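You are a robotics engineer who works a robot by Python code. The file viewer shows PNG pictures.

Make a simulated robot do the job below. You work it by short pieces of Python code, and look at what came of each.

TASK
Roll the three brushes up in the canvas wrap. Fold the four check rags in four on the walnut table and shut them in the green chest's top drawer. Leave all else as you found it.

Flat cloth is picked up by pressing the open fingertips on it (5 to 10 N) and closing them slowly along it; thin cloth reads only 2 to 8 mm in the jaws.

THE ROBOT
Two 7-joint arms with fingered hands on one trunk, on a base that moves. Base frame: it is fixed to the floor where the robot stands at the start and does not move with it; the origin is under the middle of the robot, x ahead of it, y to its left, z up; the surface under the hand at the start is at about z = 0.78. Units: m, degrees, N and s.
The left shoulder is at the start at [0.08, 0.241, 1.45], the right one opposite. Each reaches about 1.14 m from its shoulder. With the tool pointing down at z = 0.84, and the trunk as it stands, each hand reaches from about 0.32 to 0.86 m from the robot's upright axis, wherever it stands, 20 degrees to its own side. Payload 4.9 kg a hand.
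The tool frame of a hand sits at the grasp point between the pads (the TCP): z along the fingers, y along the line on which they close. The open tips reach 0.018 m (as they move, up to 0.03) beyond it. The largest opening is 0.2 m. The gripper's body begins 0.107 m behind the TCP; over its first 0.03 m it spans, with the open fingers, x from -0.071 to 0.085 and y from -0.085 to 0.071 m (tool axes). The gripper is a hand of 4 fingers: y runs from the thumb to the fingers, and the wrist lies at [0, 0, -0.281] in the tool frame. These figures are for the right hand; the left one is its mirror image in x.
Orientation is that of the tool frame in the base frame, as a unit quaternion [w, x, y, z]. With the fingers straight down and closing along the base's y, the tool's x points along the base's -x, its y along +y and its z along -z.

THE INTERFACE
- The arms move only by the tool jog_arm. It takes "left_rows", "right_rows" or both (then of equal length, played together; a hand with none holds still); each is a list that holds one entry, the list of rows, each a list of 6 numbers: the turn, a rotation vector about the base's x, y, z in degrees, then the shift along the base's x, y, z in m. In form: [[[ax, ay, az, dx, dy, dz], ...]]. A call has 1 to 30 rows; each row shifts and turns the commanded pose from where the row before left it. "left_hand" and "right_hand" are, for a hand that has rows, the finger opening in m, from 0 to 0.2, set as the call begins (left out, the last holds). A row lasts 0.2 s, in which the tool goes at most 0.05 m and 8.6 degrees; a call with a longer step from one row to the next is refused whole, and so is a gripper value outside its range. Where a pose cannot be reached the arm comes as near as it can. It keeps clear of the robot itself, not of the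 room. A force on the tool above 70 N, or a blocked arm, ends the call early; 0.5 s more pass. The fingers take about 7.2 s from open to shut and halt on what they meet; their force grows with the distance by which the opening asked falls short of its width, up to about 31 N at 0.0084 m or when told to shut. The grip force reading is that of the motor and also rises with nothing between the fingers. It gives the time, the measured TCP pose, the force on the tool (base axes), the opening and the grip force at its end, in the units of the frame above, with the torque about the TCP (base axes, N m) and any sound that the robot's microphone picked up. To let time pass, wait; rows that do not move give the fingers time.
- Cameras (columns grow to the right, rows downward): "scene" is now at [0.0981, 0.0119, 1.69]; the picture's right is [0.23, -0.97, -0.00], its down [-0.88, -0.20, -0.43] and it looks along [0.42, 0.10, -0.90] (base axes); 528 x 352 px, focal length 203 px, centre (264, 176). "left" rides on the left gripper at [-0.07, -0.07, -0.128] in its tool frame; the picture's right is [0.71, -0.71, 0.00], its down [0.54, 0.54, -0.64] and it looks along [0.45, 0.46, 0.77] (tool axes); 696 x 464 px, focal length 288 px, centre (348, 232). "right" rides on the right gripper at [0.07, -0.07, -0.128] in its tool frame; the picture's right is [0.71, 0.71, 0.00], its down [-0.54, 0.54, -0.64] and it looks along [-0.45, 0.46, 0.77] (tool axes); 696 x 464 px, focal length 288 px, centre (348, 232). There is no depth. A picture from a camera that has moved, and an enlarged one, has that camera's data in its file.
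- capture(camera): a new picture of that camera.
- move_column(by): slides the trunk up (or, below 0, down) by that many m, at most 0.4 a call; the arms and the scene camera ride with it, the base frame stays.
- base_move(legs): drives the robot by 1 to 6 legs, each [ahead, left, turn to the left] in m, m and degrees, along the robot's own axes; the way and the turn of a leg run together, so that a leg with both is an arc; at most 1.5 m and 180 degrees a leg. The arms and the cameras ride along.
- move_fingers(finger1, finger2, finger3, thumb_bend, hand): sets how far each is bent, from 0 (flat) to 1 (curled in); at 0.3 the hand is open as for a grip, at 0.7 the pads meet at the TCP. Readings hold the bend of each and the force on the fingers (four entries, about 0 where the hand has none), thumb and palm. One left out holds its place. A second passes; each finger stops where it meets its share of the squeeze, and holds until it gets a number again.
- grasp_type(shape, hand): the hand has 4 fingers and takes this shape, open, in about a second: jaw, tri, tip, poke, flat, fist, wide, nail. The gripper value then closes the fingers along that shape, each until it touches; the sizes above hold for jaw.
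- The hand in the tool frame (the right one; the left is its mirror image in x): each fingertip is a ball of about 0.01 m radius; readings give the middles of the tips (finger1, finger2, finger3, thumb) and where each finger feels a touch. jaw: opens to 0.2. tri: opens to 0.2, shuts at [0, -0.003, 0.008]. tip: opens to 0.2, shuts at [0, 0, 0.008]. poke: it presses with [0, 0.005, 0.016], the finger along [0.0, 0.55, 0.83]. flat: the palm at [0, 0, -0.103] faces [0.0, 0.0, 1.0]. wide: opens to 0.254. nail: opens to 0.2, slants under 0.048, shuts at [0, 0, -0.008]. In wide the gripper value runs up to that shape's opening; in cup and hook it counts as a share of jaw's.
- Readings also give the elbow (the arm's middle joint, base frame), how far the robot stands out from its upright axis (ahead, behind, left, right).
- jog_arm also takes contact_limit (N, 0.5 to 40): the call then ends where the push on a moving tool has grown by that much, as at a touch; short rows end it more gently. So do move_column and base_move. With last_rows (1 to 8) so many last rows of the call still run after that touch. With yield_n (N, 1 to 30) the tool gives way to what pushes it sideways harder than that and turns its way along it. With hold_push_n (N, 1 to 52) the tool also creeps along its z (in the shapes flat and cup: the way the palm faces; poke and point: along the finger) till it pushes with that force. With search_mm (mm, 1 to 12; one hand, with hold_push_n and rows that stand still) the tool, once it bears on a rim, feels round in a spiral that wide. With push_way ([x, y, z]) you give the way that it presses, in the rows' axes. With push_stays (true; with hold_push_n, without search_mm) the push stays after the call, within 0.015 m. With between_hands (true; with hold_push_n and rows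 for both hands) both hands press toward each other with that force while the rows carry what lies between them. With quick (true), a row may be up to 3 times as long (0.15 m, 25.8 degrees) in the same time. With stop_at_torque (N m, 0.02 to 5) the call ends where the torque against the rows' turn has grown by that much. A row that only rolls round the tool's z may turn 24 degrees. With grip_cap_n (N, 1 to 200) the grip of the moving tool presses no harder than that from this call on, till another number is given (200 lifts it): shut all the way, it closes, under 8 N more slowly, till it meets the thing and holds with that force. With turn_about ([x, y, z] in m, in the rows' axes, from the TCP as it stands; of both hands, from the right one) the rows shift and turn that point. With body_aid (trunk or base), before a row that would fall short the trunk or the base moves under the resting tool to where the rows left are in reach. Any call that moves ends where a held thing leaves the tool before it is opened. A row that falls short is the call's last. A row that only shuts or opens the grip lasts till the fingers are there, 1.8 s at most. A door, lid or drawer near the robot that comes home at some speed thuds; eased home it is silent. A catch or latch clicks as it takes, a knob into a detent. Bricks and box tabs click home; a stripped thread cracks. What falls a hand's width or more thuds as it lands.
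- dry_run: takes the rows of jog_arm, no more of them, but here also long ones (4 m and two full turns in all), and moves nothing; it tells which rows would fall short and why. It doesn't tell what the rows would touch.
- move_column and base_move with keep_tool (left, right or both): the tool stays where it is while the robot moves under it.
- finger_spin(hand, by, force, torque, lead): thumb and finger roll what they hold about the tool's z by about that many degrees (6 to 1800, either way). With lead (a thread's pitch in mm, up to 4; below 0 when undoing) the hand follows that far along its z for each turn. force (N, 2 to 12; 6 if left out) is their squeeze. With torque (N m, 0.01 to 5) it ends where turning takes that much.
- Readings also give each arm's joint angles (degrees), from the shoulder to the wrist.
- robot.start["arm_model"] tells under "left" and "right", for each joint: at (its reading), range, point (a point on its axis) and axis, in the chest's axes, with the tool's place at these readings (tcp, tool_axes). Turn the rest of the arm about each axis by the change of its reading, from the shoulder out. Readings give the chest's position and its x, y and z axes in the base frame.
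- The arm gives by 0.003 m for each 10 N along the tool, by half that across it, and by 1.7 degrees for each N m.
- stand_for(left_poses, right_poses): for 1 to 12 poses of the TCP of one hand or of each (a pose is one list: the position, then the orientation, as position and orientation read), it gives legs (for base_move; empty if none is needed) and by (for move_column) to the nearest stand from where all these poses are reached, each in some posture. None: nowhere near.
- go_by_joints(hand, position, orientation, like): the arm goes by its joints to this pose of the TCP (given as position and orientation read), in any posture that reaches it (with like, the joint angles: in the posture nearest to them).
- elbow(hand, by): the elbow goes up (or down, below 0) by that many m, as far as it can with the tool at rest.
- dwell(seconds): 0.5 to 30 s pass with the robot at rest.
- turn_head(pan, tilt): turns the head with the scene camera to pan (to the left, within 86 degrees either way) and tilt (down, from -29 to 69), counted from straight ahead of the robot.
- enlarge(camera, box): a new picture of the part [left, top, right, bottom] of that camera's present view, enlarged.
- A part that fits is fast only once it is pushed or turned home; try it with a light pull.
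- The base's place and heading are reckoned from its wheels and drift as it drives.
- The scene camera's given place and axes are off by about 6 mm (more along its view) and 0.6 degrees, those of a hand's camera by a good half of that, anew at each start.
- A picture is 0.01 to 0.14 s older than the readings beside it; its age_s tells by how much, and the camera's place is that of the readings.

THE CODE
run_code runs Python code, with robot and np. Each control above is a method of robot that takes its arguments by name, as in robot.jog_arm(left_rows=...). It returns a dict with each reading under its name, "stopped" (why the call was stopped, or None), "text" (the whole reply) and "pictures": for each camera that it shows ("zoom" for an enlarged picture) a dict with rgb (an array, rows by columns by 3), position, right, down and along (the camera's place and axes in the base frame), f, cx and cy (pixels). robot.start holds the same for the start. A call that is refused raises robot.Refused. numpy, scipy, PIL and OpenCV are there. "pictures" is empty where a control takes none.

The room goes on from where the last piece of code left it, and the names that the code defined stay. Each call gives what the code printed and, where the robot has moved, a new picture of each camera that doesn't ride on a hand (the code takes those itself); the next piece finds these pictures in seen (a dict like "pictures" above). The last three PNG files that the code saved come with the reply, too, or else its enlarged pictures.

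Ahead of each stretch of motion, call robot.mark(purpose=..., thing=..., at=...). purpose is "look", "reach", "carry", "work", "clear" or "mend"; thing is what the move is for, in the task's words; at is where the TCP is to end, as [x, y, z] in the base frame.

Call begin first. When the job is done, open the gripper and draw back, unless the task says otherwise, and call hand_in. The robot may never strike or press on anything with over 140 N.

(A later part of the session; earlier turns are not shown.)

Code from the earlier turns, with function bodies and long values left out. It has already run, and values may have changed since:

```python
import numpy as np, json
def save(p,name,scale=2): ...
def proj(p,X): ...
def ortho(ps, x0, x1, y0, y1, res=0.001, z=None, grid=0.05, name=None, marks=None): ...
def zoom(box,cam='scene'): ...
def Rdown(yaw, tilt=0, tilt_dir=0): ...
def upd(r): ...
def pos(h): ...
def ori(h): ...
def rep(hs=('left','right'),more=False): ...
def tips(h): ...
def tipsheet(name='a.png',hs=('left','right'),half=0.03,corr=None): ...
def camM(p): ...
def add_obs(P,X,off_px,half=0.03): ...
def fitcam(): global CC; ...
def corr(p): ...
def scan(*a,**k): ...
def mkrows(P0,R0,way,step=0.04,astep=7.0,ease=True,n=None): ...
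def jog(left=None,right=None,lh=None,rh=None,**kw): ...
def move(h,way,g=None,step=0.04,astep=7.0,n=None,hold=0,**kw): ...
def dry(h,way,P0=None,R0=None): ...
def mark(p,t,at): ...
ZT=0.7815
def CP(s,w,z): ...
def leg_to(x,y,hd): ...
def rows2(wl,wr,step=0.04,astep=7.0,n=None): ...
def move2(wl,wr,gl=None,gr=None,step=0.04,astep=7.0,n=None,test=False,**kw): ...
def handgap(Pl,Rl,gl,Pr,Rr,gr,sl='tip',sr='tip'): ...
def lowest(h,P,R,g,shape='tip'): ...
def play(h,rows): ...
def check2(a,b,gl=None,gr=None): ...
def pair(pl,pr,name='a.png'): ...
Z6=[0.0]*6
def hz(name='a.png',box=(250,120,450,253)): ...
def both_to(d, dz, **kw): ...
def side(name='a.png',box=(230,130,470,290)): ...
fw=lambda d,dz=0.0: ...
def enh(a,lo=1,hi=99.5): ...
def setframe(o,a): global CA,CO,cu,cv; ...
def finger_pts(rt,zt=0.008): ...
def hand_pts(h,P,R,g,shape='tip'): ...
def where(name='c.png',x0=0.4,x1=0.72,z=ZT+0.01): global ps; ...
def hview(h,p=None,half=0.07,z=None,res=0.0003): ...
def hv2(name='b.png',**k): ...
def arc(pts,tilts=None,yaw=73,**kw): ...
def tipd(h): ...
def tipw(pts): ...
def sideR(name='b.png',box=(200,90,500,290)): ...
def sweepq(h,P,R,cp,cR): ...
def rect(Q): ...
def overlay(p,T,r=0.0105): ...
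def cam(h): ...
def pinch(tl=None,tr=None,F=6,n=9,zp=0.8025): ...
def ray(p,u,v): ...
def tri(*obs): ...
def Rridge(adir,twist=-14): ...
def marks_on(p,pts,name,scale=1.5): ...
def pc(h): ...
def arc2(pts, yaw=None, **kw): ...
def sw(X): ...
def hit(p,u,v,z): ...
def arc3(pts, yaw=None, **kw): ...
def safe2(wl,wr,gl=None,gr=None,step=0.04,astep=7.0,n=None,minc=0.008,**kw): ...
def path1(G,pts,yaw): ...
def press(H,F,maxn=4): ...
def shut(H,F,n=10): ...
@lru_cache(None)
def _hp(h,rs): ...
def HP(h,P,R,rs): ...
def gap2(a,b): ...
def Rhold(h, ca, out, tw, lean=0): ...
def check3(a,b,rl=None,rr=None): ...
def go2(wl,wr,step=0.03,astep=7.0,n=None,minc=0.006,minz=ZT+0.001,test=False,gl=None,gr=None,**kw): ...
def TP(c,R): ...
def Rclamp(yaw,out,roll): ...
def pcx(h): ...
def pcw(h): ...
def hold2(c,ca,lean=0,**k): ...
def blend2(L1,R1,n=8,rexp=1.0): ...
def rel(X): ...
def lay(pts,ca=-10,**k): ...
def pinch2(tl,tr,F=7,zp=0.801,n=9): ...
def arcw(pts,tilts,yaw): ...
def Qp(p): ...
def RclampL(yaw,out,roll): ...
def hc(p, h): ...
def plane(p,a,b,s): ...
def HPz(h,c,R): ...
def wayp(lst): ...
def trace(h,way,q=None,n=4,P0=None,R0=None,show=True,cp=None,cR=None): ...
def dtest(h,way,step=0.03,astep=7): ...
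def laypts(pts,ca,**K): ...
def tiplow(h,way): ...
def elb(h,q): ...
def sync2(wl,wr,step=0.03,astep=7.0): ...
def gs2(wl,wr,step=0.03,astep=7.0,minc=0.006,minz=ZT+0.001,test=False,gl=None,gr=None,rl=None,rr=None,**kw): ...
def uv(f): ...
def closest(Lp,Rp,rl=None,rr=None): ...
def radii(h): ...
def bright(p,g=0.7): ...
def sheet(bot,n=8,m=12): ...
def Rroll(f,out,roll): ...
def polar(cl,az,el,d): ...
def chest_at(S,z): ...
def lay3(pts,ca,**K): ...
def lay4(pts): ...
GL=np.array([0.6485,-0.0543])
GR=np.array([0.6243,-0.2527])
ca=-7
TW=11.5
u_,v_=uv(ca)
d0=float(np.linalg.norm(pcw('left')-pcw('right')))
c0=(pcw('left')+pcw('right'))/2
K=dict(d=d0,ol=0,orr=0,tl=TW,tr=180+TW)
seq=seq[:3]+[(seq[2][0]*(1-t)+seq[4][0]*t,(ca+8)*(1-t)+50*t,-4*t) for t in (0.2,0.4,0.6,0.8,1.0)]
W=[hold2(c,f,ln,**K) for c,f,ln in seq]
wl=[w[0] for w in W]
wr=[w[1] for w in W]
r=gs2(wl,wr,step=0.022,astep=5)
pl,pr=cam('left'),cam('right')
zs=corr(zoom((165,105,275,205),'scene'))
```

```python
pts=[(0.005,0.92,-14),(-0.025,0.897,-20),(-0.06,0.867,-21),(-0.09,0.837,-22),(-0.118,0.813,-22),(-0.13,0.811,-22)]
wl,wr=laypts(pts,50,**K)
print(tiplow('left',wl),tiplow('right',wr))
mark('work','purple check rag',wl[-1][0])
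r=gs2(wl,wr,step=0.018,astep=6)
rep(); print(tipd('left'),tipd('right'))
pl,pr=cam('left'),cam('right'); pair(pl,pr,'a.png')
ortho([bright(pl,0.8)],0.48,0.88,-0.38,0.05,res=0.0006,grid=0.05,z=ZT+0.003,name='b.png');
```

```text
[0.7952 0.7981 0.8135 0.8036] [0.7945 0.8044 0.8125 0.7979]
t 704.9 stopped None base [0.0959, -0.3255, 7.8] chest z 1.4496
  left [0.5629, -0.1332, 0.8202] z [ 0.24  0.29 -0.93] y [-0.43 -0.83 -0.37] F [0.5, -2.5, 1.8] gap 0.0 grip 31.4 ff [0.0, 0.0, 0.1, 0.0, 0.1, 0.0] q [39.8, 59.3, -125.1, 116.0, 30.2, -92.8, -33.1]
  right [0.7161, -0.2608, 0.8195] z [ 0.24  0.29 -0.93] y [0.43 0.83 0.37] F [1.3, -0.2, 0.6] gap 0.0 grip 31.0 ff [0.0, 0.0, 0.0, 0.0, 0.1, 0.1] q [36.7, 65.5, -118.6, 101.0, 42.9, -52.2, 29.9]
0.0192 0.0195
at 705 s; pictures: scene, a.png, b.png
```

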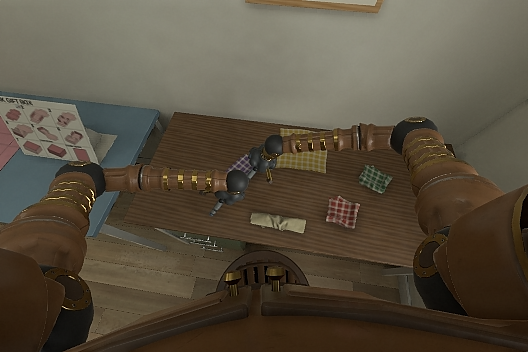

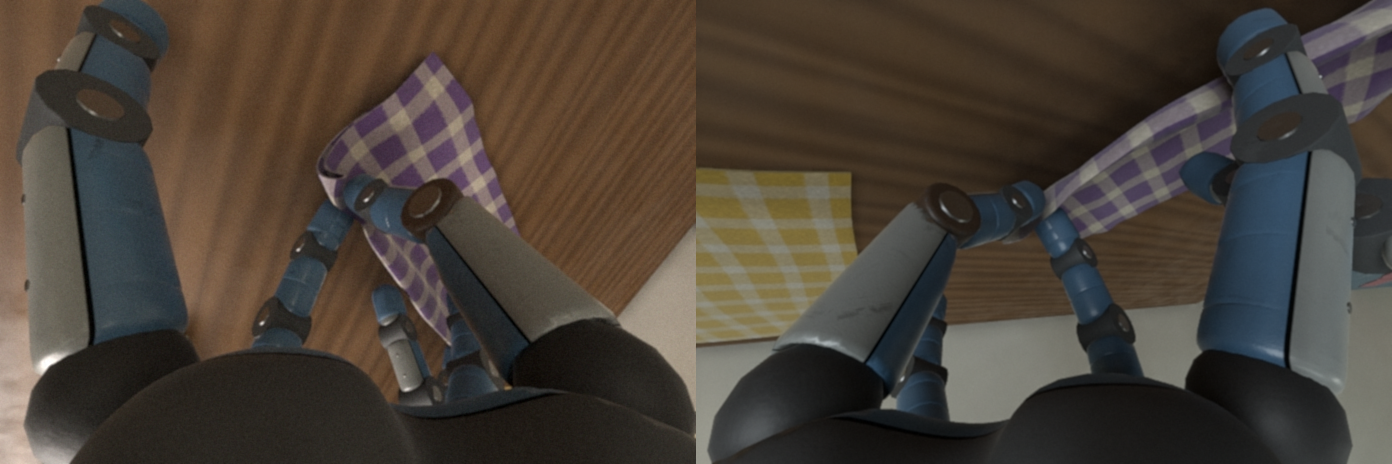

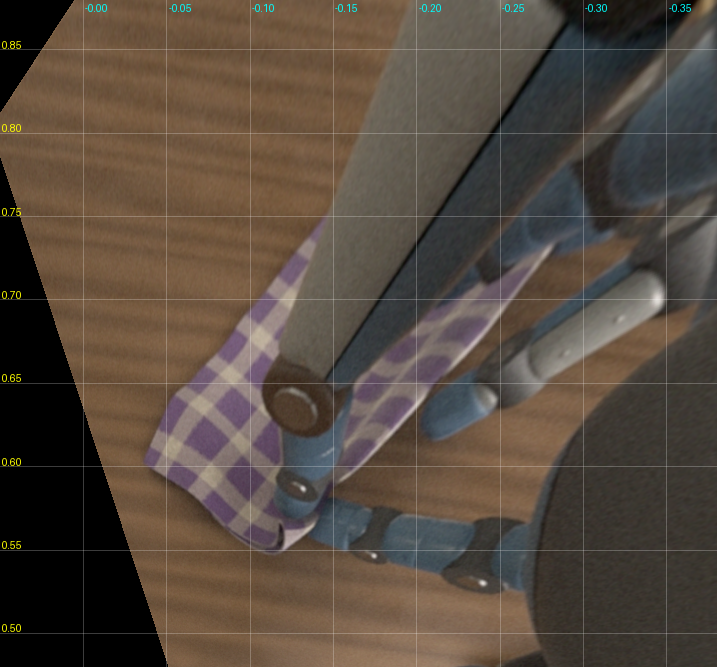

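```python
OL=OR=np.array([0,0,0.008])
mark('clear','purple check rag',CP(-0.16,0.1,0.87))
jog(left=[Z6]*3,right=[Z6]*3,lh=0.04,rh=0.04)
wl,wr=laypts([(-0.15,0.813,-21),(-0.168,0.822,-18),(-0.165,0.87,-10)],50,**K)
r=gs2(wl,wr,step=0.014,astep=4,rl=(0.146,0.03,0.146,0.03),rr=(0.146,0.03,0.146,0.03))
rep()
pl,pr=cam('left'),cam('right'); pair(pl,pr,'a.png')
ortho([bright(pl,0.8)],0.48,0.88,-0.38,0.05,res=0.0005,grid=0.05,z=ZT+0.003,name='b.png');
```

```text
t 708.8 stopped None base [0.0959, -0.3255, 7.8] chest z 1.449
  left [0.5416, -0.158, 0.878] z [ 0.11  0.13 -0.98] y [-0.47 -0.87 -0.17] F [0.3, -3.2, 0.1] gap 0.0406 grip 0.0 ff [0.2, 0.0, 0.0, 0.0, 0.0, 0.0] q [44.2, 60.9, -118.0, 123.1, 42.9, -92.0, -38.0]
  right [0.6943, -0.2868, 0.8781] z [ 0.11  0.13 -0.99] y [0.46 0.87 0.17] F [0.1, -1.2, -0.5] gap 0.0412 grip 0.0 ff [0.0, 0.0, 0.0, 0.0, 0.0, 0.0] q [34.1, 73.2, -115.2, 105.6, 58.8, -64.1, 27.8]
at 709 s; pictures: scene, a.png, b.png
```

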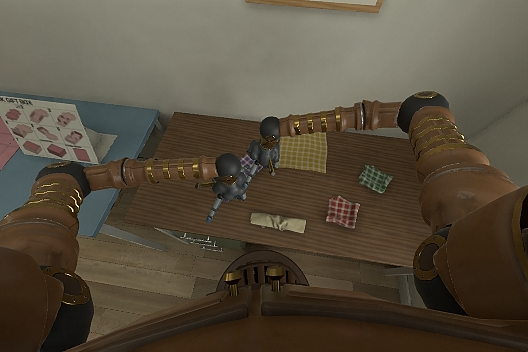

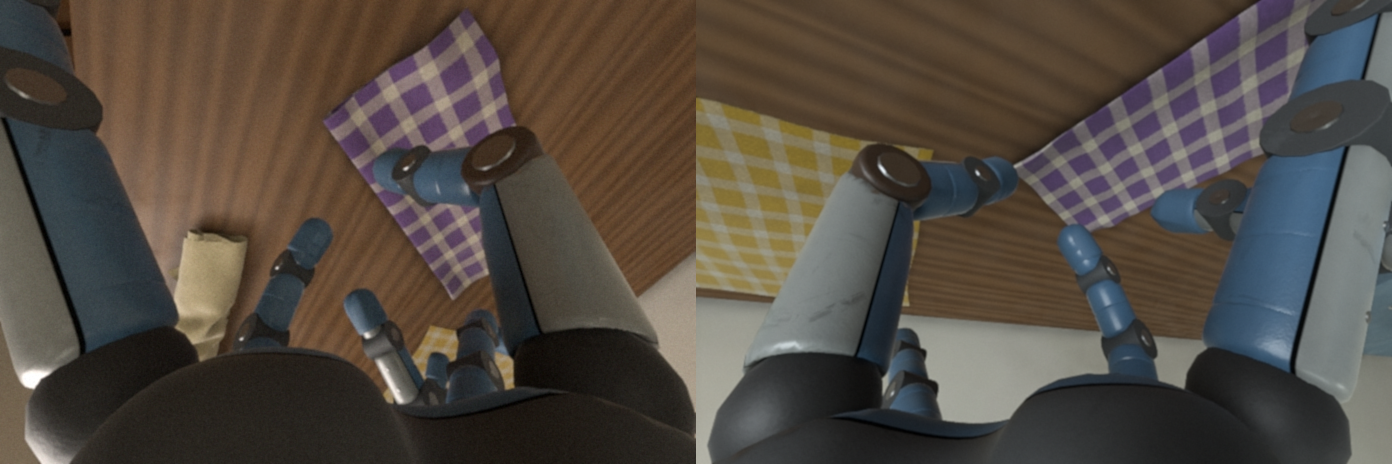

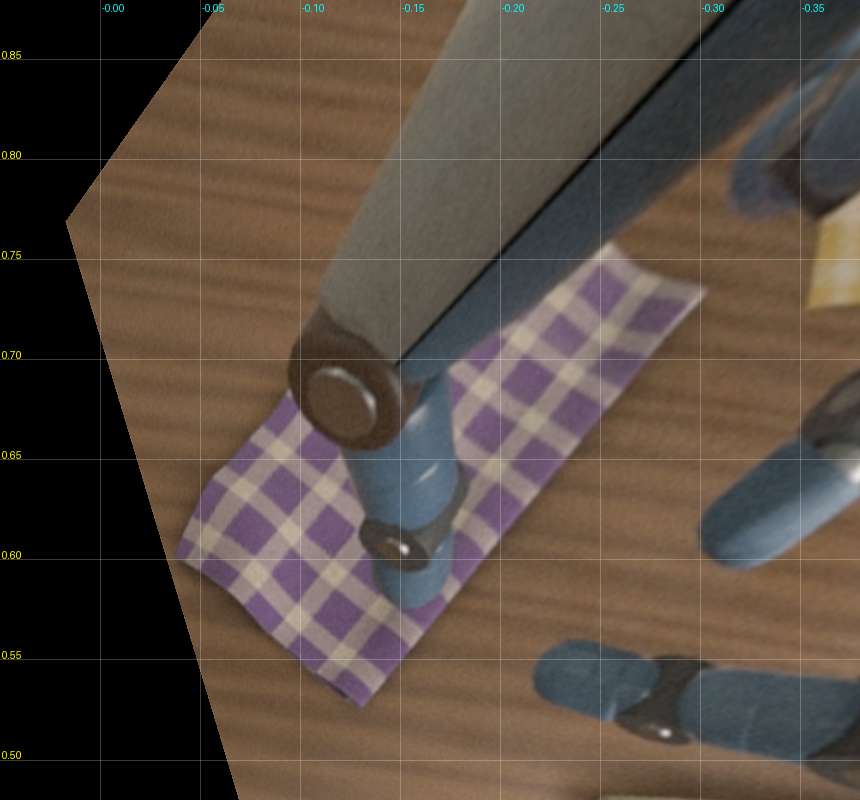

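```python
ortho([bright(pr,0.8)],0.48,0.88,-0.38,0.05,res=0.0005,grid=0.05,z=ZT+0.003,name='a.png');
```

```text
at 709 s; pictures: a.png
```

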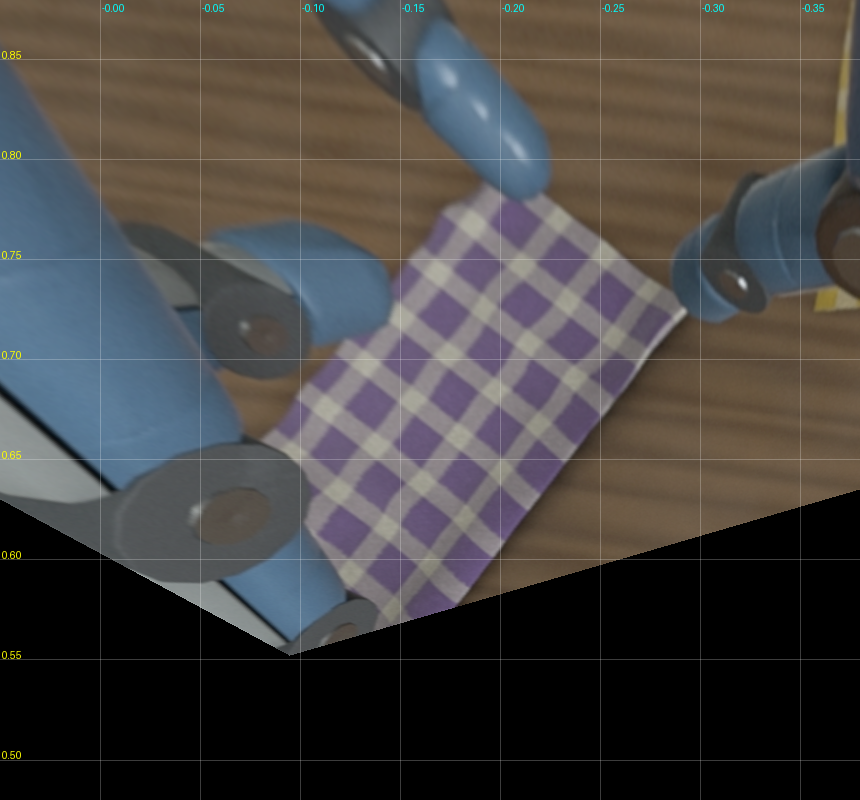

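```python
C=np.array([0.681,-0.143])
wl=[(np.array([0.585,-0.125,0.885]),Rdown(140)),(np.array([0.64,-0.125,0.885]),Rdown(95)),(np.array([*C,0.855]),Rdown(50))]
wr=[TP((0.72,-0.35,0.90),Rhold('right',40,8,190)),TP((0.68,-0.41,0.945),Rhold('right',10,30,180)),TP((0.615,-0.40,0.97),Rhold('right',-20,58,180))]
gs2(wl,wr,test=True); print(trace('left',wl+[(np.array([*C,0.80]),Rdown(50))],show=False), elb('right',trace('right',wr,show=False)))
mark('reach','purple check rag',[*C,0.8])
upd(robot.move_fingers(hand='right',finger1=0.54,finger2=0.575,finger3=0.47,thumb_bend=0.575))
r=gs2(wl,wr,step=0.03,gl=0.047,rr=(0.11,0.042,0.11,0.042))
rep()
pl,pr=cam('left'),cam('right'); pair(pl,pr,'a.png')
ortho([bright(pl,0.8)],0.48,0.88,-0.38,0.05,res=0.0005,grid=0.05,z=ZT+0.004,name='b.png',marks=[C]);
```

```text
NOT MOVED 18 [0.024 0.038 0.057 0.06  0.054 0.052 0.055 0.062 0.074 0.086 0.094 0.101
 0.111 0.122 0.128 0.136 0.142 0.146] 0.837 every row is in reach

[  31.2   71.7 -120.4   92.1   67.9  -62.1 -156.1] [[ 0.226 -0.906  1.177]
 [ 0.531 -0.63   1.123]]
t 714.6 stopped None base [0.0959, -0.3255, 7.8] chest z 1.4495
  left [0.6814, -0.142, 0.8544] z [ 0.  0. -1.] y [-0.77  0.64 -0.  ] F [-0.7, -1.9, 1.9] gap 0.0462 grip 0.0 ff [0.0, 0.1, 0.1, 0.0, 0.0, 0.1] q [33.0, 76.6, -118.7, 98.4, 70.5, -64.6, -154.0]
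  right [0.6138, -0.4072, 0.9744] z [ 0.29  0.79 -0.53] y [ 0.94 -0.35  0.  ] F [1.4, 0.5, -3.0] gap 0.0505 grip 0.1 ff [0.1, 0.0, 0.0, 0.0, 0.1, 0.1] q [97.4, 58.2, -126.0, 126.1, 76.7, -32.8, 49.9]
at 715 s; pictures: scene, a.png, b.png
```

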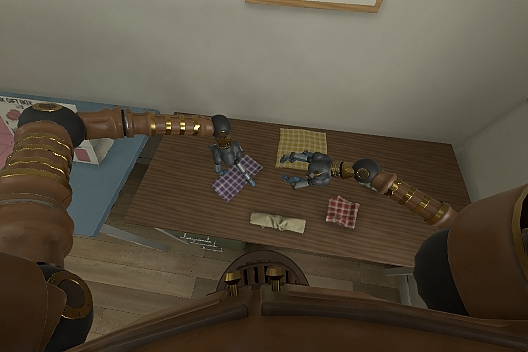

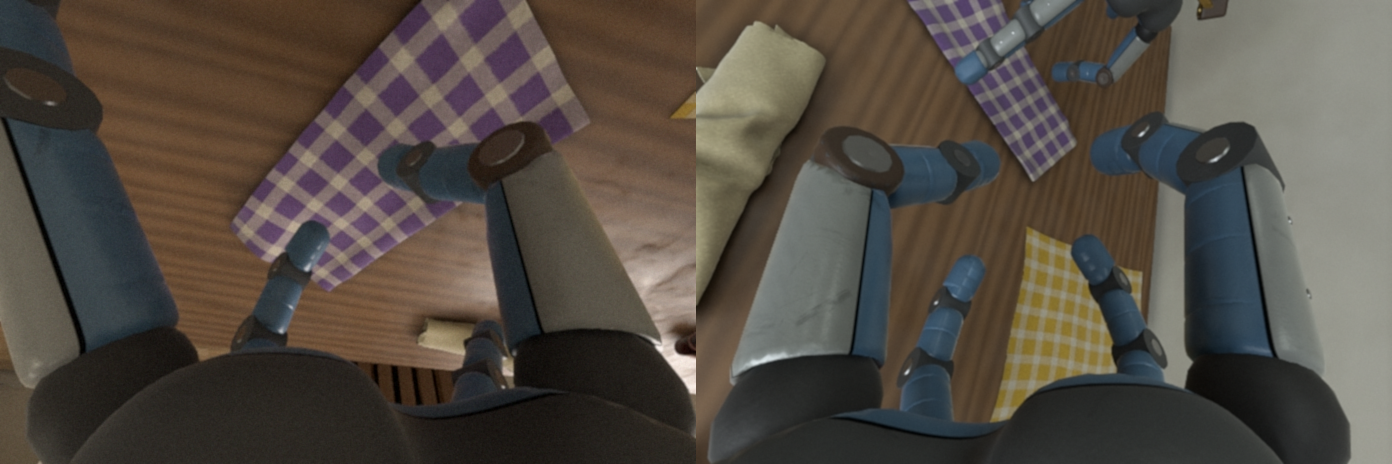

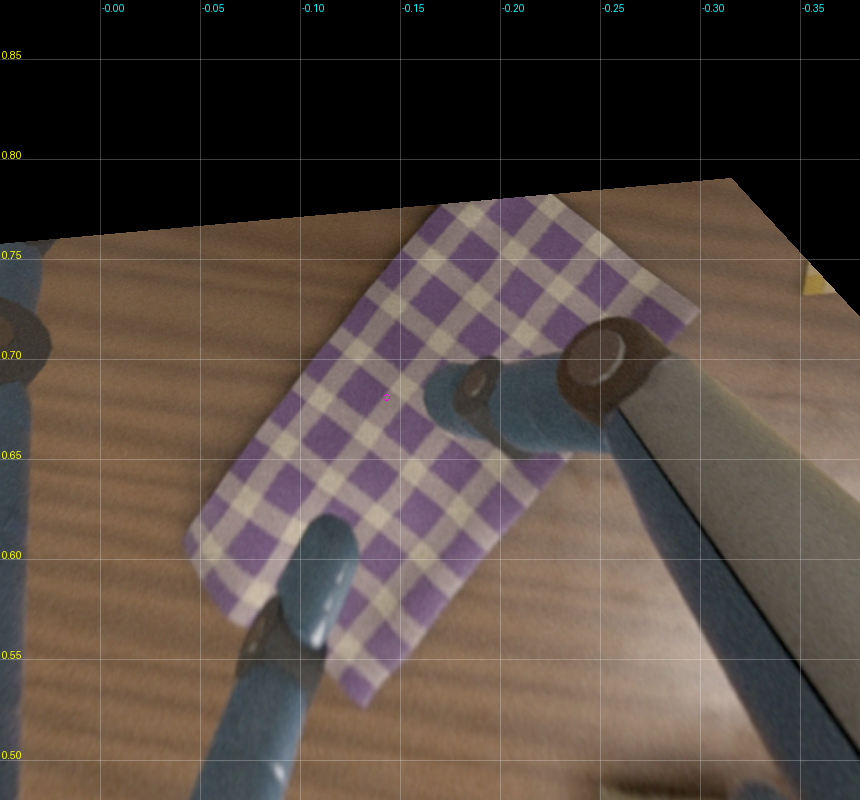

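```python
C=np.array([0.686,-0.141])
pinch2(C,None,F=8,zp=0.8003)
rep('left',True)
zl=zoom((200,40,560,300),'left'); zs=corr(zoom((200,145,275,205),'scene')); save(bright(zl,0.8),'a.png',1.3); save(bright(zs,0.8),'b.png',1.6)
```

```text
pressed [('left', 0.7999, 8.0)] 1
shut [('left', 0.8003, 6.6, 0.0192, 31.2)]
t 722.0 stopped None base [0.0959, -0.3255, 7.8] chest z 1.4504
  left [0.686, -0.1416, 0.8003] z [ 0.  0. -1.] y [-0.77  0.64 -0.  ] F [0.8, -2.4, 6.6] gap 0.0003 grip 31.2 ff [0.0, 0.2, 0.0, 0.0, 0.0, 0.0] q [31.1, 72.4, -121.0, 91.8, 68.4, -61.1, -156.1]
    tips [[-0.1144, -0.0005, 0.0054], [0.0001, 0.0108, 0.0078], [0.1162, -0.0006, 0.0062], [-0.0004, -0.0084, 0.0079]] bend [0.26, 0.7, 0.26, 0.7] T [0.31, -0.1, 0.28] elbow [0.49, 0.159, 1.295]
at 722 s; pictures: scene, a.png, b.png
```

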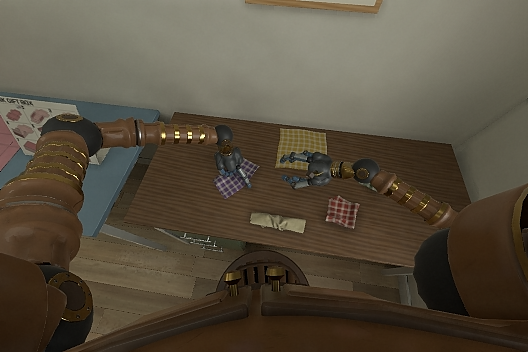

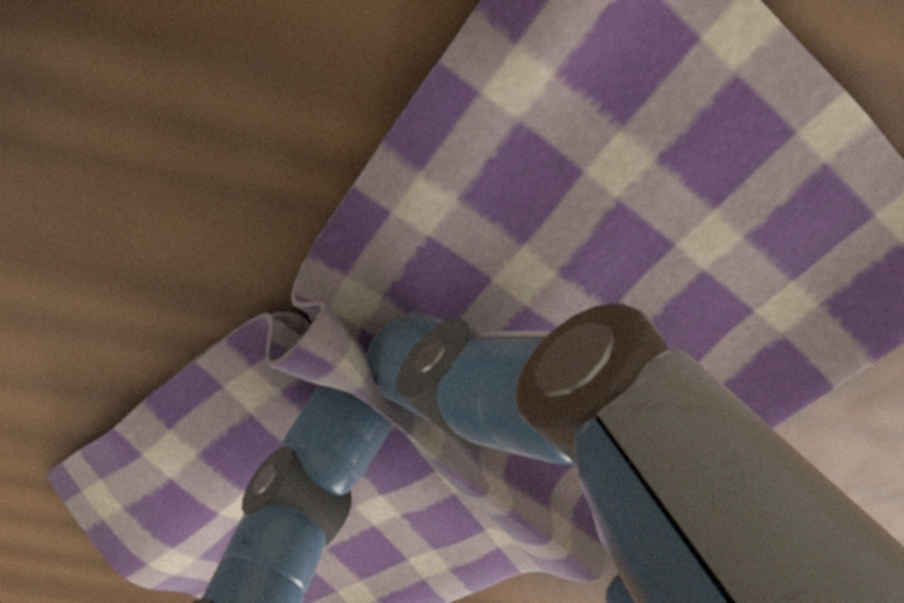

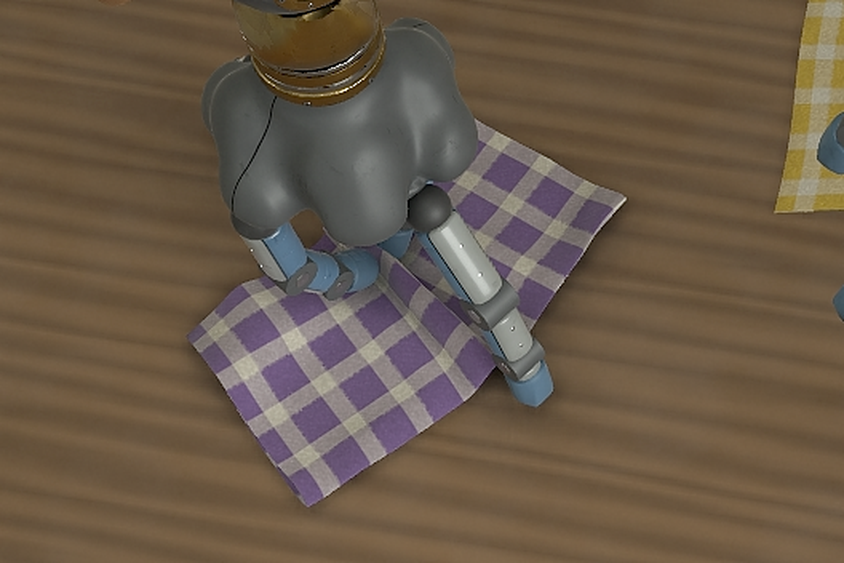

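```python
OL=pcx('left'); OR=np.array([0,0,0.008])
u2,v2=uv(-40); c=np.array([*C,0.793]); Apt=np.array([0.685,-0.16,0.975]); F3=-16; u3,v3=uv(F3)
wl=[HPz('left',c-0.008*v2+[0,0,0.05],Rhold('left',-40,2,0)),HPz('left',c-0.022*v2+[0,0,0.11],Rhold('left',-38,11,0)),HPz('left',c-0.03*v2+[0,0,0.168],Rhold('left',-31,24,0)),HPz('left',Apt,Rhold('left',F3,36,0))]
R0=(pos('right'),ori('right'))
wr=[R0,R0,TP((0.625,-0.37,0.96),Rhold('right',-18,68,180)),TP(Apt-0.175*v3+[0,0,-0.03],Rhold('right',F3,80,180))]
print(trace('left',wl,show=False),trace('right',wr,show=False))
mark('work','purple check rag',wl[-1][0])
r=gs2(wl,wr,step=0.022,astep=6)
rep(); print(tipd('left'))
zl=hc(zoom((230,10,500,260),'left'),'left'); zr=hc(zoom((240,45,450,205),'right'),'right')
uu,vv=proj(corr(robot.capture(camera='scene')['pictures']['scene']),Apt-0.04*v3-[0,0,0.06]); zs=corr(zoom((uu-26,vv-24,uu+26,vv+24),'scene'))
save(bright(zl,0.8),'a.png',1.6); save(bright(zr,0.8),'b.png',1.6); save(bright(zs,0.8),'c.png',2)
```

```text
[  47.9   70.9 -102.4   94.4  104.7  -66.2 -163.8] [ 105.3   36.4 -127.   106.8  110.5  -41.7    1.8]
t 725.1 stopped None base [0.0959, -0.3255, 7.8] chest z 1.4499
  left [0.6866, -0.1551, 0.9782] z [-0.16 -0.57 -0.81] y [-0.96  0.27  0.  ] F [-1.4, -5.1, -0.1] gap 0.0003 grip 31.2 ff [0.0, 0.1, 0.1, 0.0, 0.0, 0.0] q [48.6, 71.1, -103.0, 95.1, 105.1, -65.7, -164.0]
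  right [0.6346, -0.3348, 0.9463] z [ 0.27  0.95 -0.17] y [ 0.96 -0.27 -0.  ] F [0.9, -2.8, -0.2] gap 0.0505 grip 0.0 ff [0.0, 0.0, 0.0, 0.1, 0.0, 0.0] q [98.5, 42.6, -128.1, 107.2, 121.3, -34.2, -4.8]
0.019
at 725 s; pictures: scene, a.png, b.png, c.png
```

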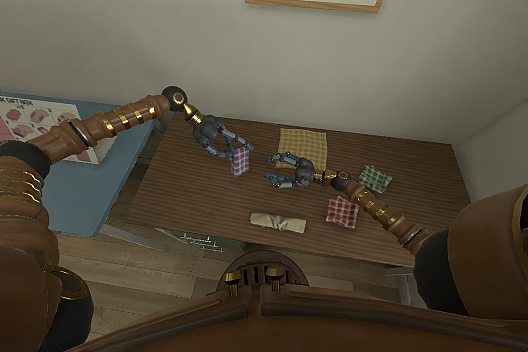

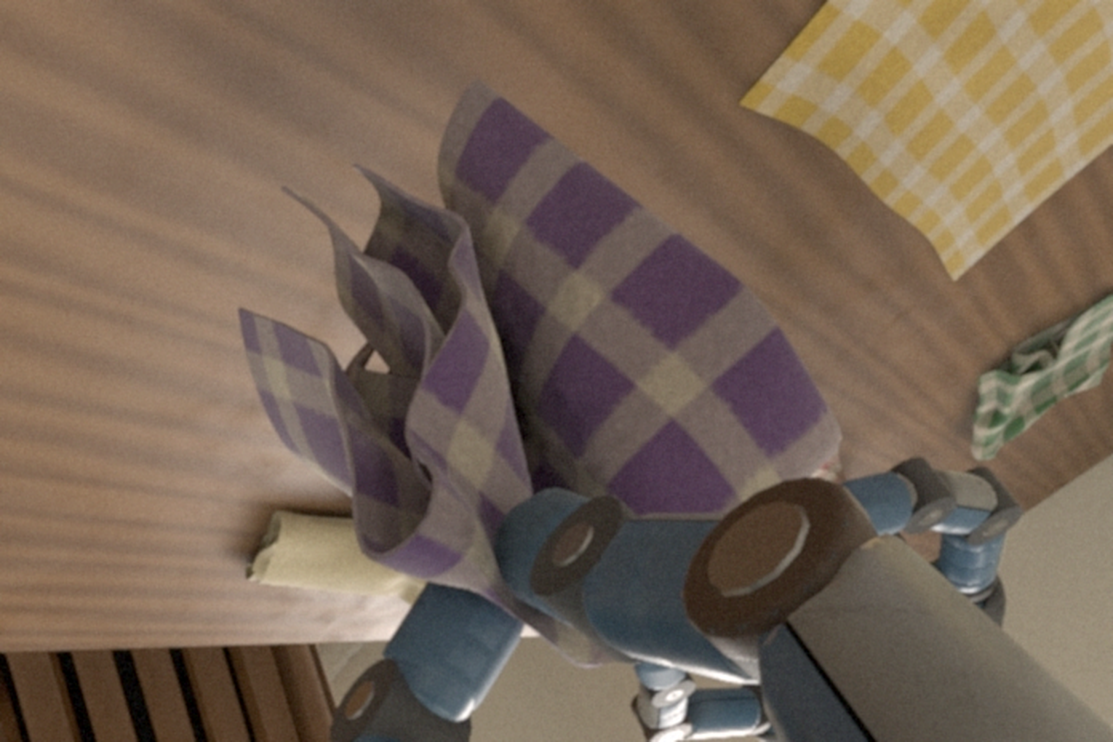

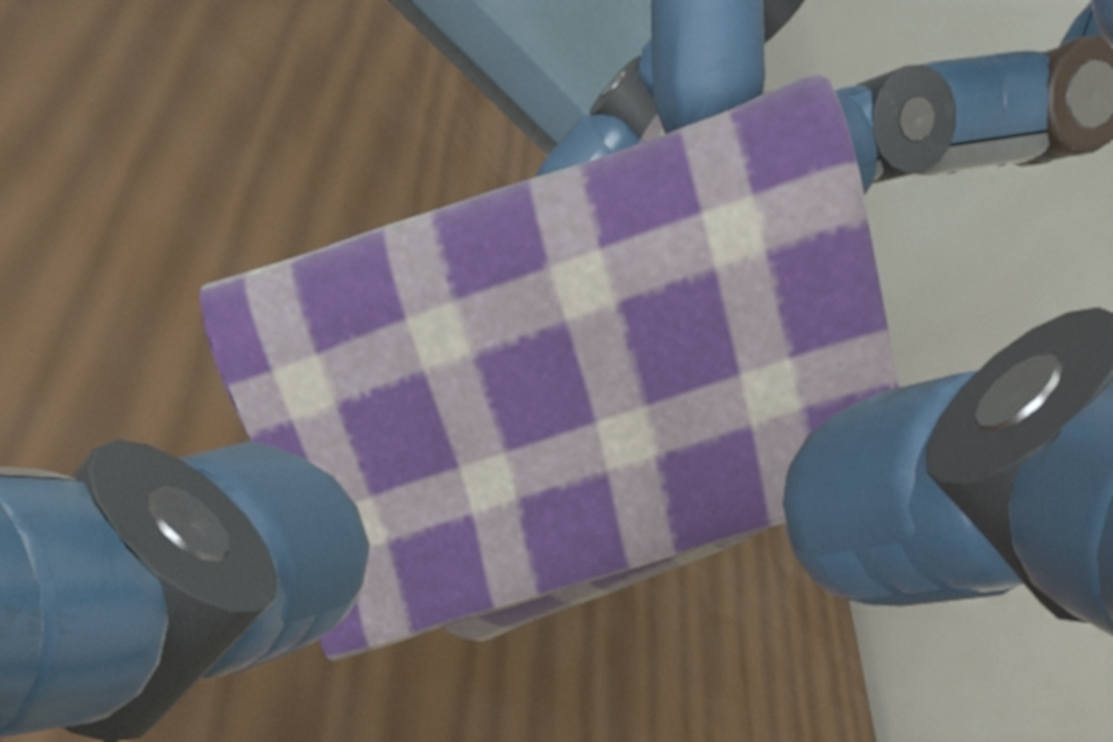

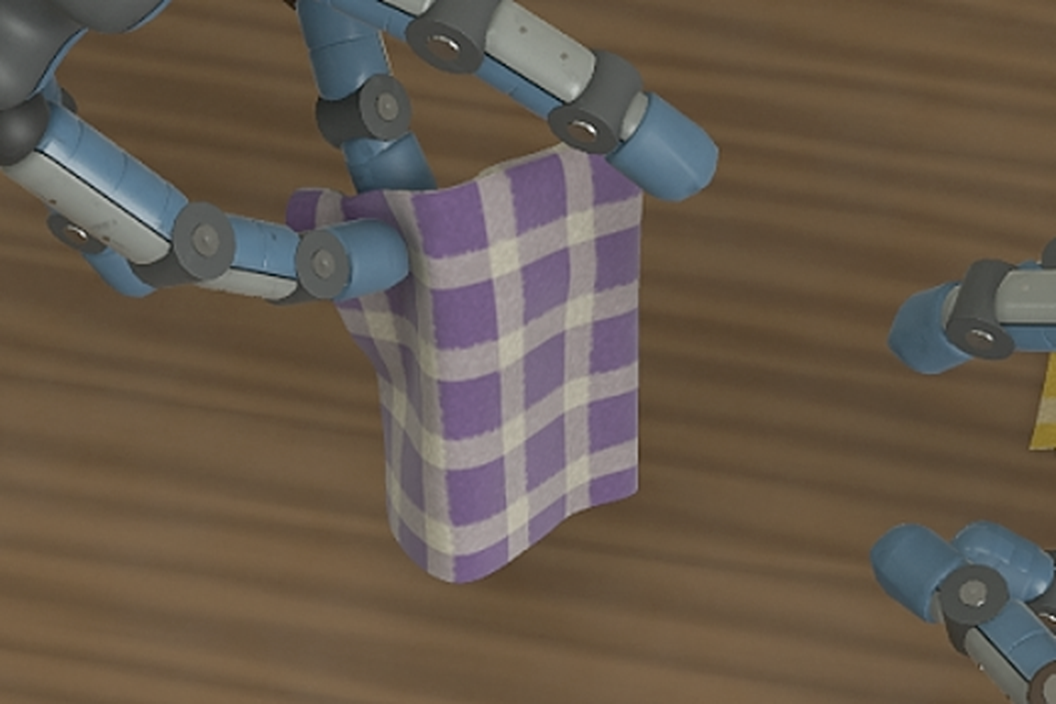

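```python
A0=pcw('left'); G={}
def ar(X): return np.round([(X-A0)@u3,(X-A0)@v3,X[2]-A0[2]],3)
for nm,a,b in (('s3x4',(505,258),(735,232)),('s4x4',(582,228),(770,395)),('s4x3',(578,312),(627,440)),('s4x2',(578,395),(490,485)),('s4top',(575,150),(890,358)),('s3top',(490,178),(860,190)),('nearend',(638,490),(328,658)),('tube x4',(641,210),(780,522)),('flute top',(420,195),(828,80))):
    X=tri((zs,a[0]/2,a[1]/2),(zr,b[0]/1.6,b[1]/1.6)); G[nm]=X[0]; print(nm,X,ar(X[0]),np.round(proj(zl,X[0])*1.6))
X=tri((zl,478/1.6,82/1.6),(zr,480/1.6,640/1.6)); print('farend',X,ar(X[0]),np.round(proj(zs,X[0])*2))
X=tri((zl,838/1.6,440/1.6),(zs,642/2,140/2)); print('apex',X,ar(X[0]),np.round(proj(zr,X[0])*1.6))
X=tri((zl,757/1.6,300/1.6),(zr,720/1.6,548/1.6)); print('far x',X,ar(X[0]),np.round(proj(zs,X[0])*2))
```

```text
s3x4 (array([ 0.6765, -0.1948,  0.9667]), [0.0003, 0.0003]) [ 0.002 -0.037 -0.005] [600. 592.]
s4x4 (array([ 0.6956, -0.2146,  0.9557]), [0.0002, 0.0002]) [ 0.026 -0.051 -0.016] [683. 503.]
s4x3 (array([ 0.6835, -0.2125,  0.9291]), [0.0001, 0.0001]) [ 0.014 -0.052 -0.043] [596. 453.]
s4x2 (array([ 0.6707, -0.2114,  0.9022]), [0.0003, 0.0003]) [ 0.001 -0.055 -0.069] [522. 410.]
s4top (array([ 0.7087, -0.2128,  0.9757]), [0.0008, 0.0008]) [ 0.038 -0.046  0.004] [762. 536.]
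s3top (array([ 0.6902, -0.1911,  0.9866]), [0.0005, 0.0005]) [ 0.014 -0.03   0.015] [669. 632.]
nearend (array([ 0.6658, -0.2272,  0.8531]), [0.0005, 0.0005]) [ 0.001 -0.071 -0.119] [485. 309.]
tube x4 (array([ 0.7103, -0.23  ,  0.9442]), [0.0007, 0.0007]) [ 0.045 -0.062 -0.027] [738. 428.]
flute top (array([ 0.68  , -0.1727,  0.9913]), [0.0008, 0.0008]) [-0.    -0.015  0.02 ] [592. 687.]
farend (array([ 0.7202, -0.1893,  0.8478]), [0.0024, 0.0024]) [ 0.043 -0.02  -0.124] [538. 349.]
apex (array([ 0.7256, -0.2314,  0.9622]), [0.0016, 0.0016]) [ 0.06  -0.059 -0.009] [904. 513.]
far x (array([ 0.7272, -0.2173,  0.9259]), [0.0087, 0.0087]) [ 0.057 -0.045 -0.046] [607. 199.]
at 725 s; pictures: none, as the robot has not moved
```

```python
Pc=A0+0.038*u3-0.046*v3+[0,0,-0.025]; FB=F3+46; Rb=Rhold('right',FB,86,180); zb=Rb.apply([0,0,1])
mark('reach','purple check rag',Pc)
upd(robot.move_fingers(hand='left',finger1=0.47,finger2=0.76,thumb_bend=0.76,finger3=0.0))
Lh=(pos('left'),ori('left'))
wr=[TP(Pc-0.075*zb,Rhold('right',FB-6,85,180)),TP(Pc-0.04*zb,Rb),TP(Pc,Rb)]
print(trace('right',wr,show=False))
r=gs2([Lh]*3,wr,step=0.022,astep=6)
rep('right'); print(radii('left'),radii('right'))
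zr=hc(zoom((230,60,500,290),'right'),'right'); zs=corr(zoom((uu-26,vv-28,uu+34,vv+24),'scene')); zl=hc(zoom((230,10,500,260),'left'),'left')
pair(bright(zl,0.8),bright(zr,0.8),'a.png'); save(bright(zs,0.8),'b.png',2)
```

```text
[ 30.3  49.  -89.1  50.3 144.2 -84.  -24. ]
t 730.5 stopped None base [0.0959, -0.3255, 7.8] chest z 1.4493
  right [0.7124, -0.2202, 0.9465] z [-0.5   0.86 -0.07] y [ 0.87  0.5  -0.  ] F [3.5, -1.4, -0.6] gap 0.0505 grip 0.1 ff [0.0, 0.1, 0.0, 0.0, 0.0, 0.0] q [31.5, 47.4, -86.4, 52.6, 140.2, -84.1, -21.9]
(0.067, 0.013, 0.146, 0.008) (0.05, 0.043, 0.068, 0.042)
at 730 s; pictures: scene, a.png, b.png
```

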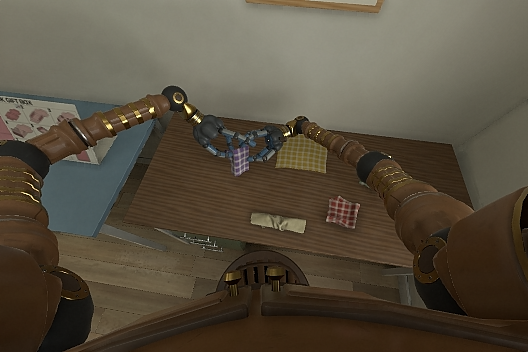

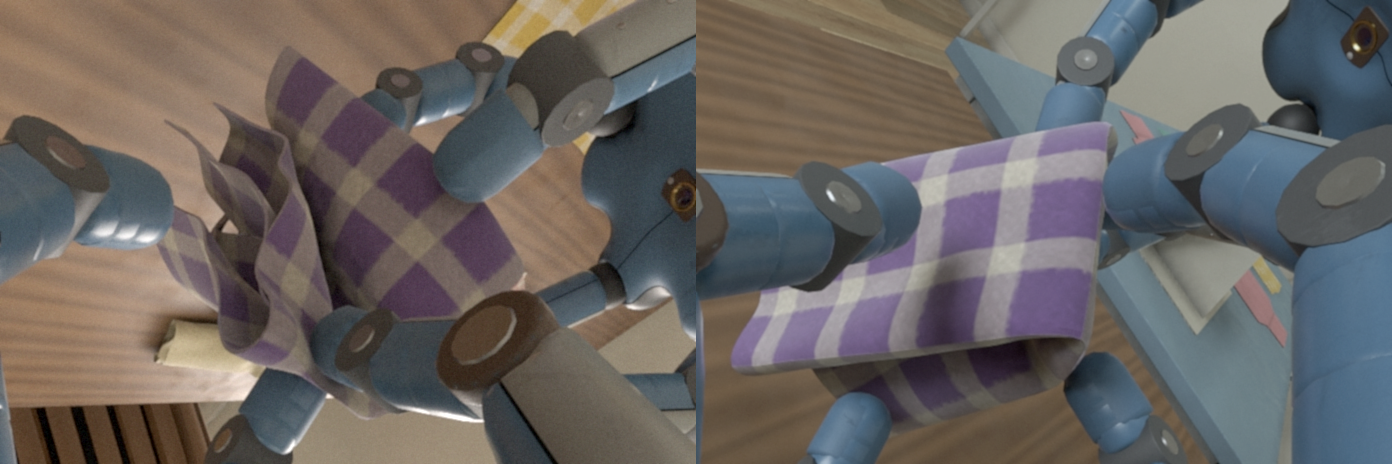

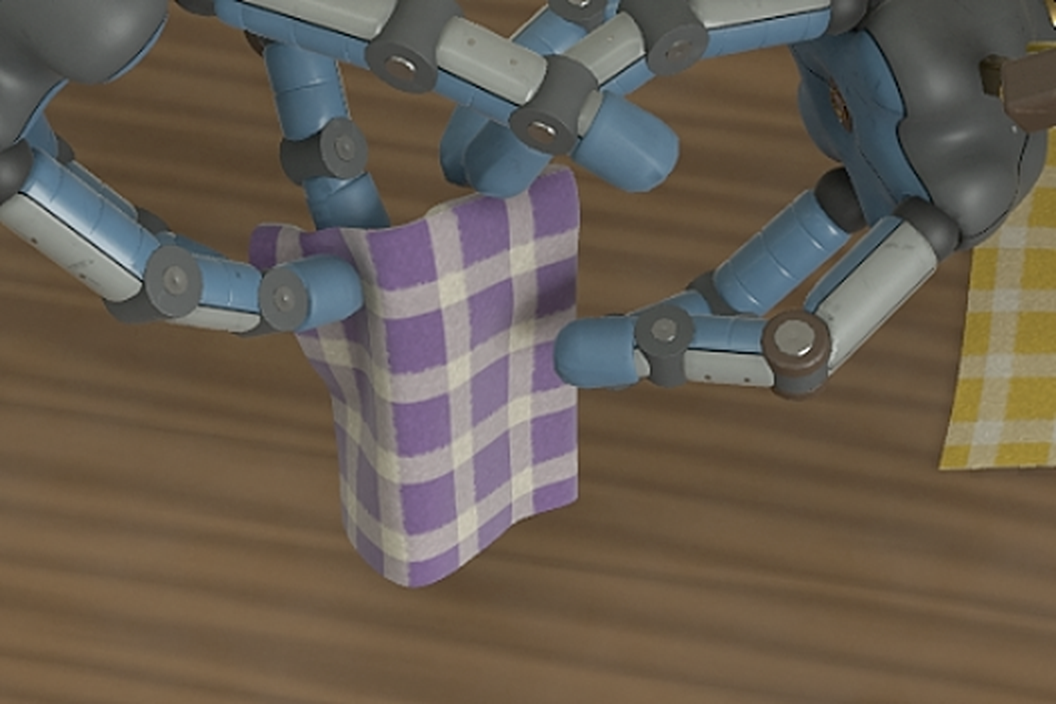

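```python
upd(robot.move_fingers(hand='right',finger2=0.76,thumb_bend=0.76))
print(tipd('right'),ar(pcw('right')),np.linalg.norm(pcw('left')-pcw('right')))
zr=hc(zoom((230,60,500,290),'right'),'right'); zs=corr(zoom((uu-26,vv-28,uu+34,vv+24),'scene')); zl=hc(zoom((230,10,500,260),'left'),'left')
pair(bright(zl,0.8),bright(zr,0.8),'a.png'); save(bright(zs,0.8),'b.png',2)
```

```text
0.0201 [ 0.044 -0.042 -0.026] 0.06735522362662288
at 732 s; pictures: scene, a.png, b.png
```

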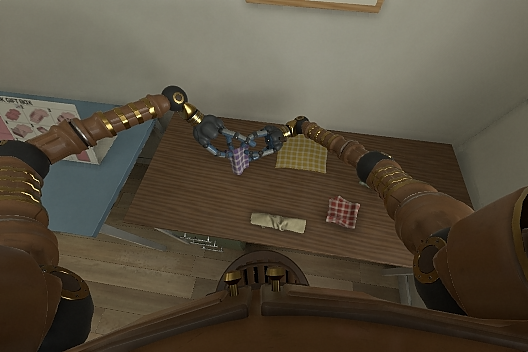

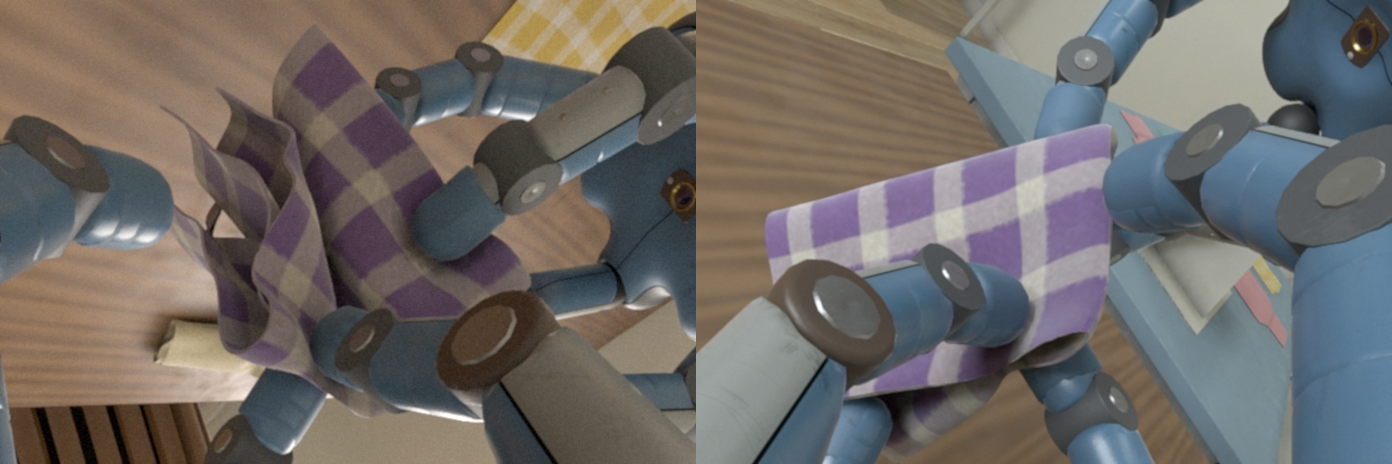

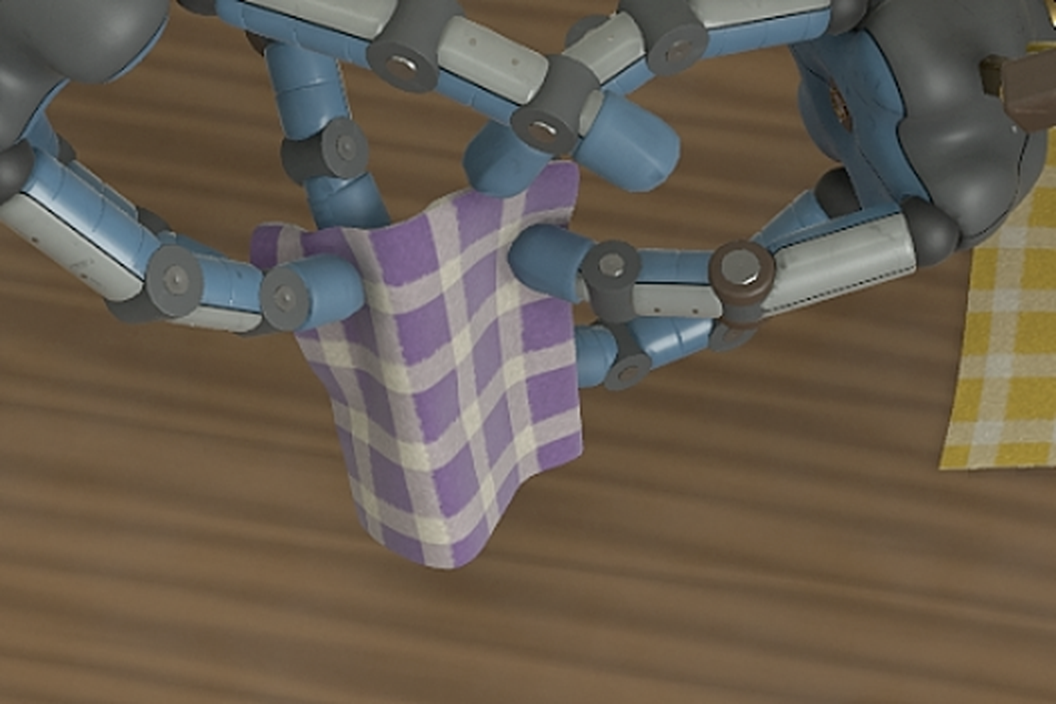

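```python
OL,OR=pcx('left'),pcx('right'); cl,cr=pcw('left'),pcw('right')
setframe((0.70,-0.10),-8)
K=dict(d=0.072,ol=33,orr=54,tl=17,tr=180)
L1,R1=hold2(CP(-0.01,0,0.935),-8,0,**K); cl1=L1[0]+L1[1].apply(OL)
def mid(t,az,el,d,Rl,Rr):
    a=cl*(1-t)+cl1*t; return HPz('left',a,Rl),HPz('right',polar(a,az,el,d),Rr)
W=[mid(0.25,-75,-22,0.068,Rhold('left',-12,38,2),Rhold('right',16,86,180)),
   mid(0.5,-90,-18,0.07,Rhold('left',-9,38,9),Rhold('right',2,82,180)),
   mid(0.75,-97,-9,0.071,Rhold('left',-8,35,16),Rhold('right',-6,70,180)),(L1,R1)]
wl=[w[0] for w in W]; wr=[w[1] for w in W]
print(trace('left',wl,show=False),trace('right',wr,show=False))
mark('work','purple check rag',L1[0])
r=gs2(wl,wr,step=0.022,astep=5)
rep(); print(tipd('left'),tipd('right'))
uu,vv=proj(corr(robot.capture(camera='scene')['pictures']['scene']),CP(0,0,0.88))
zr=hc(zoom((200,40,500,320),'right'),'right'); zs=corr(zoom((uu-30,vv-28,uu+30,vv+24),'scene')); zl=hc(zoom((200,10,500,280),'left'),'left')
pair(bright(zl,0.8),bright(zr,0.8),'a.png'); save(bright(zs,0.8),'b.png',2)
```

```text
[  54.8   72.  -106.8   91.5  104.   -62.8 -149. ] [  46.6   55.4 -110.3  104.9   62.8  -29.1   75.6]
t 735.5 stopped None base [0.0959, -0.3254, 7.8] chest z 1.4492
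  left [0.6974, -0.0586, 0.9396] z [-0.08 -0.54 -0.84] y [-0.98 -0.11  0.16] F [-0.4, -1.9, -0.3] gap 0.053 grip 0.1 ff [0.0, 0.0, 0.0, 0.0, 0.0, 0.0] q [55.4, 72.0, -106.7, 92.4, 103.4, -63.0, -148.7]
  right [0.6765, -0.1375, 0.9393] z [ 0.12  0.8  -0.59] y [ 0.99 -0.14 -0.  ] F [1.1, -2.1, -0.8] gap 0.0353 grip 0.1 ff [0.1, 0.1, 0.0, 0.1, 0.1, 0.1] q [22.9, 89.3, -138.8, 105.8, 128.9, 16.4, 43.9]
0.0206 0.0214
at 736 s; pictures: scene, a.png, b.png
```

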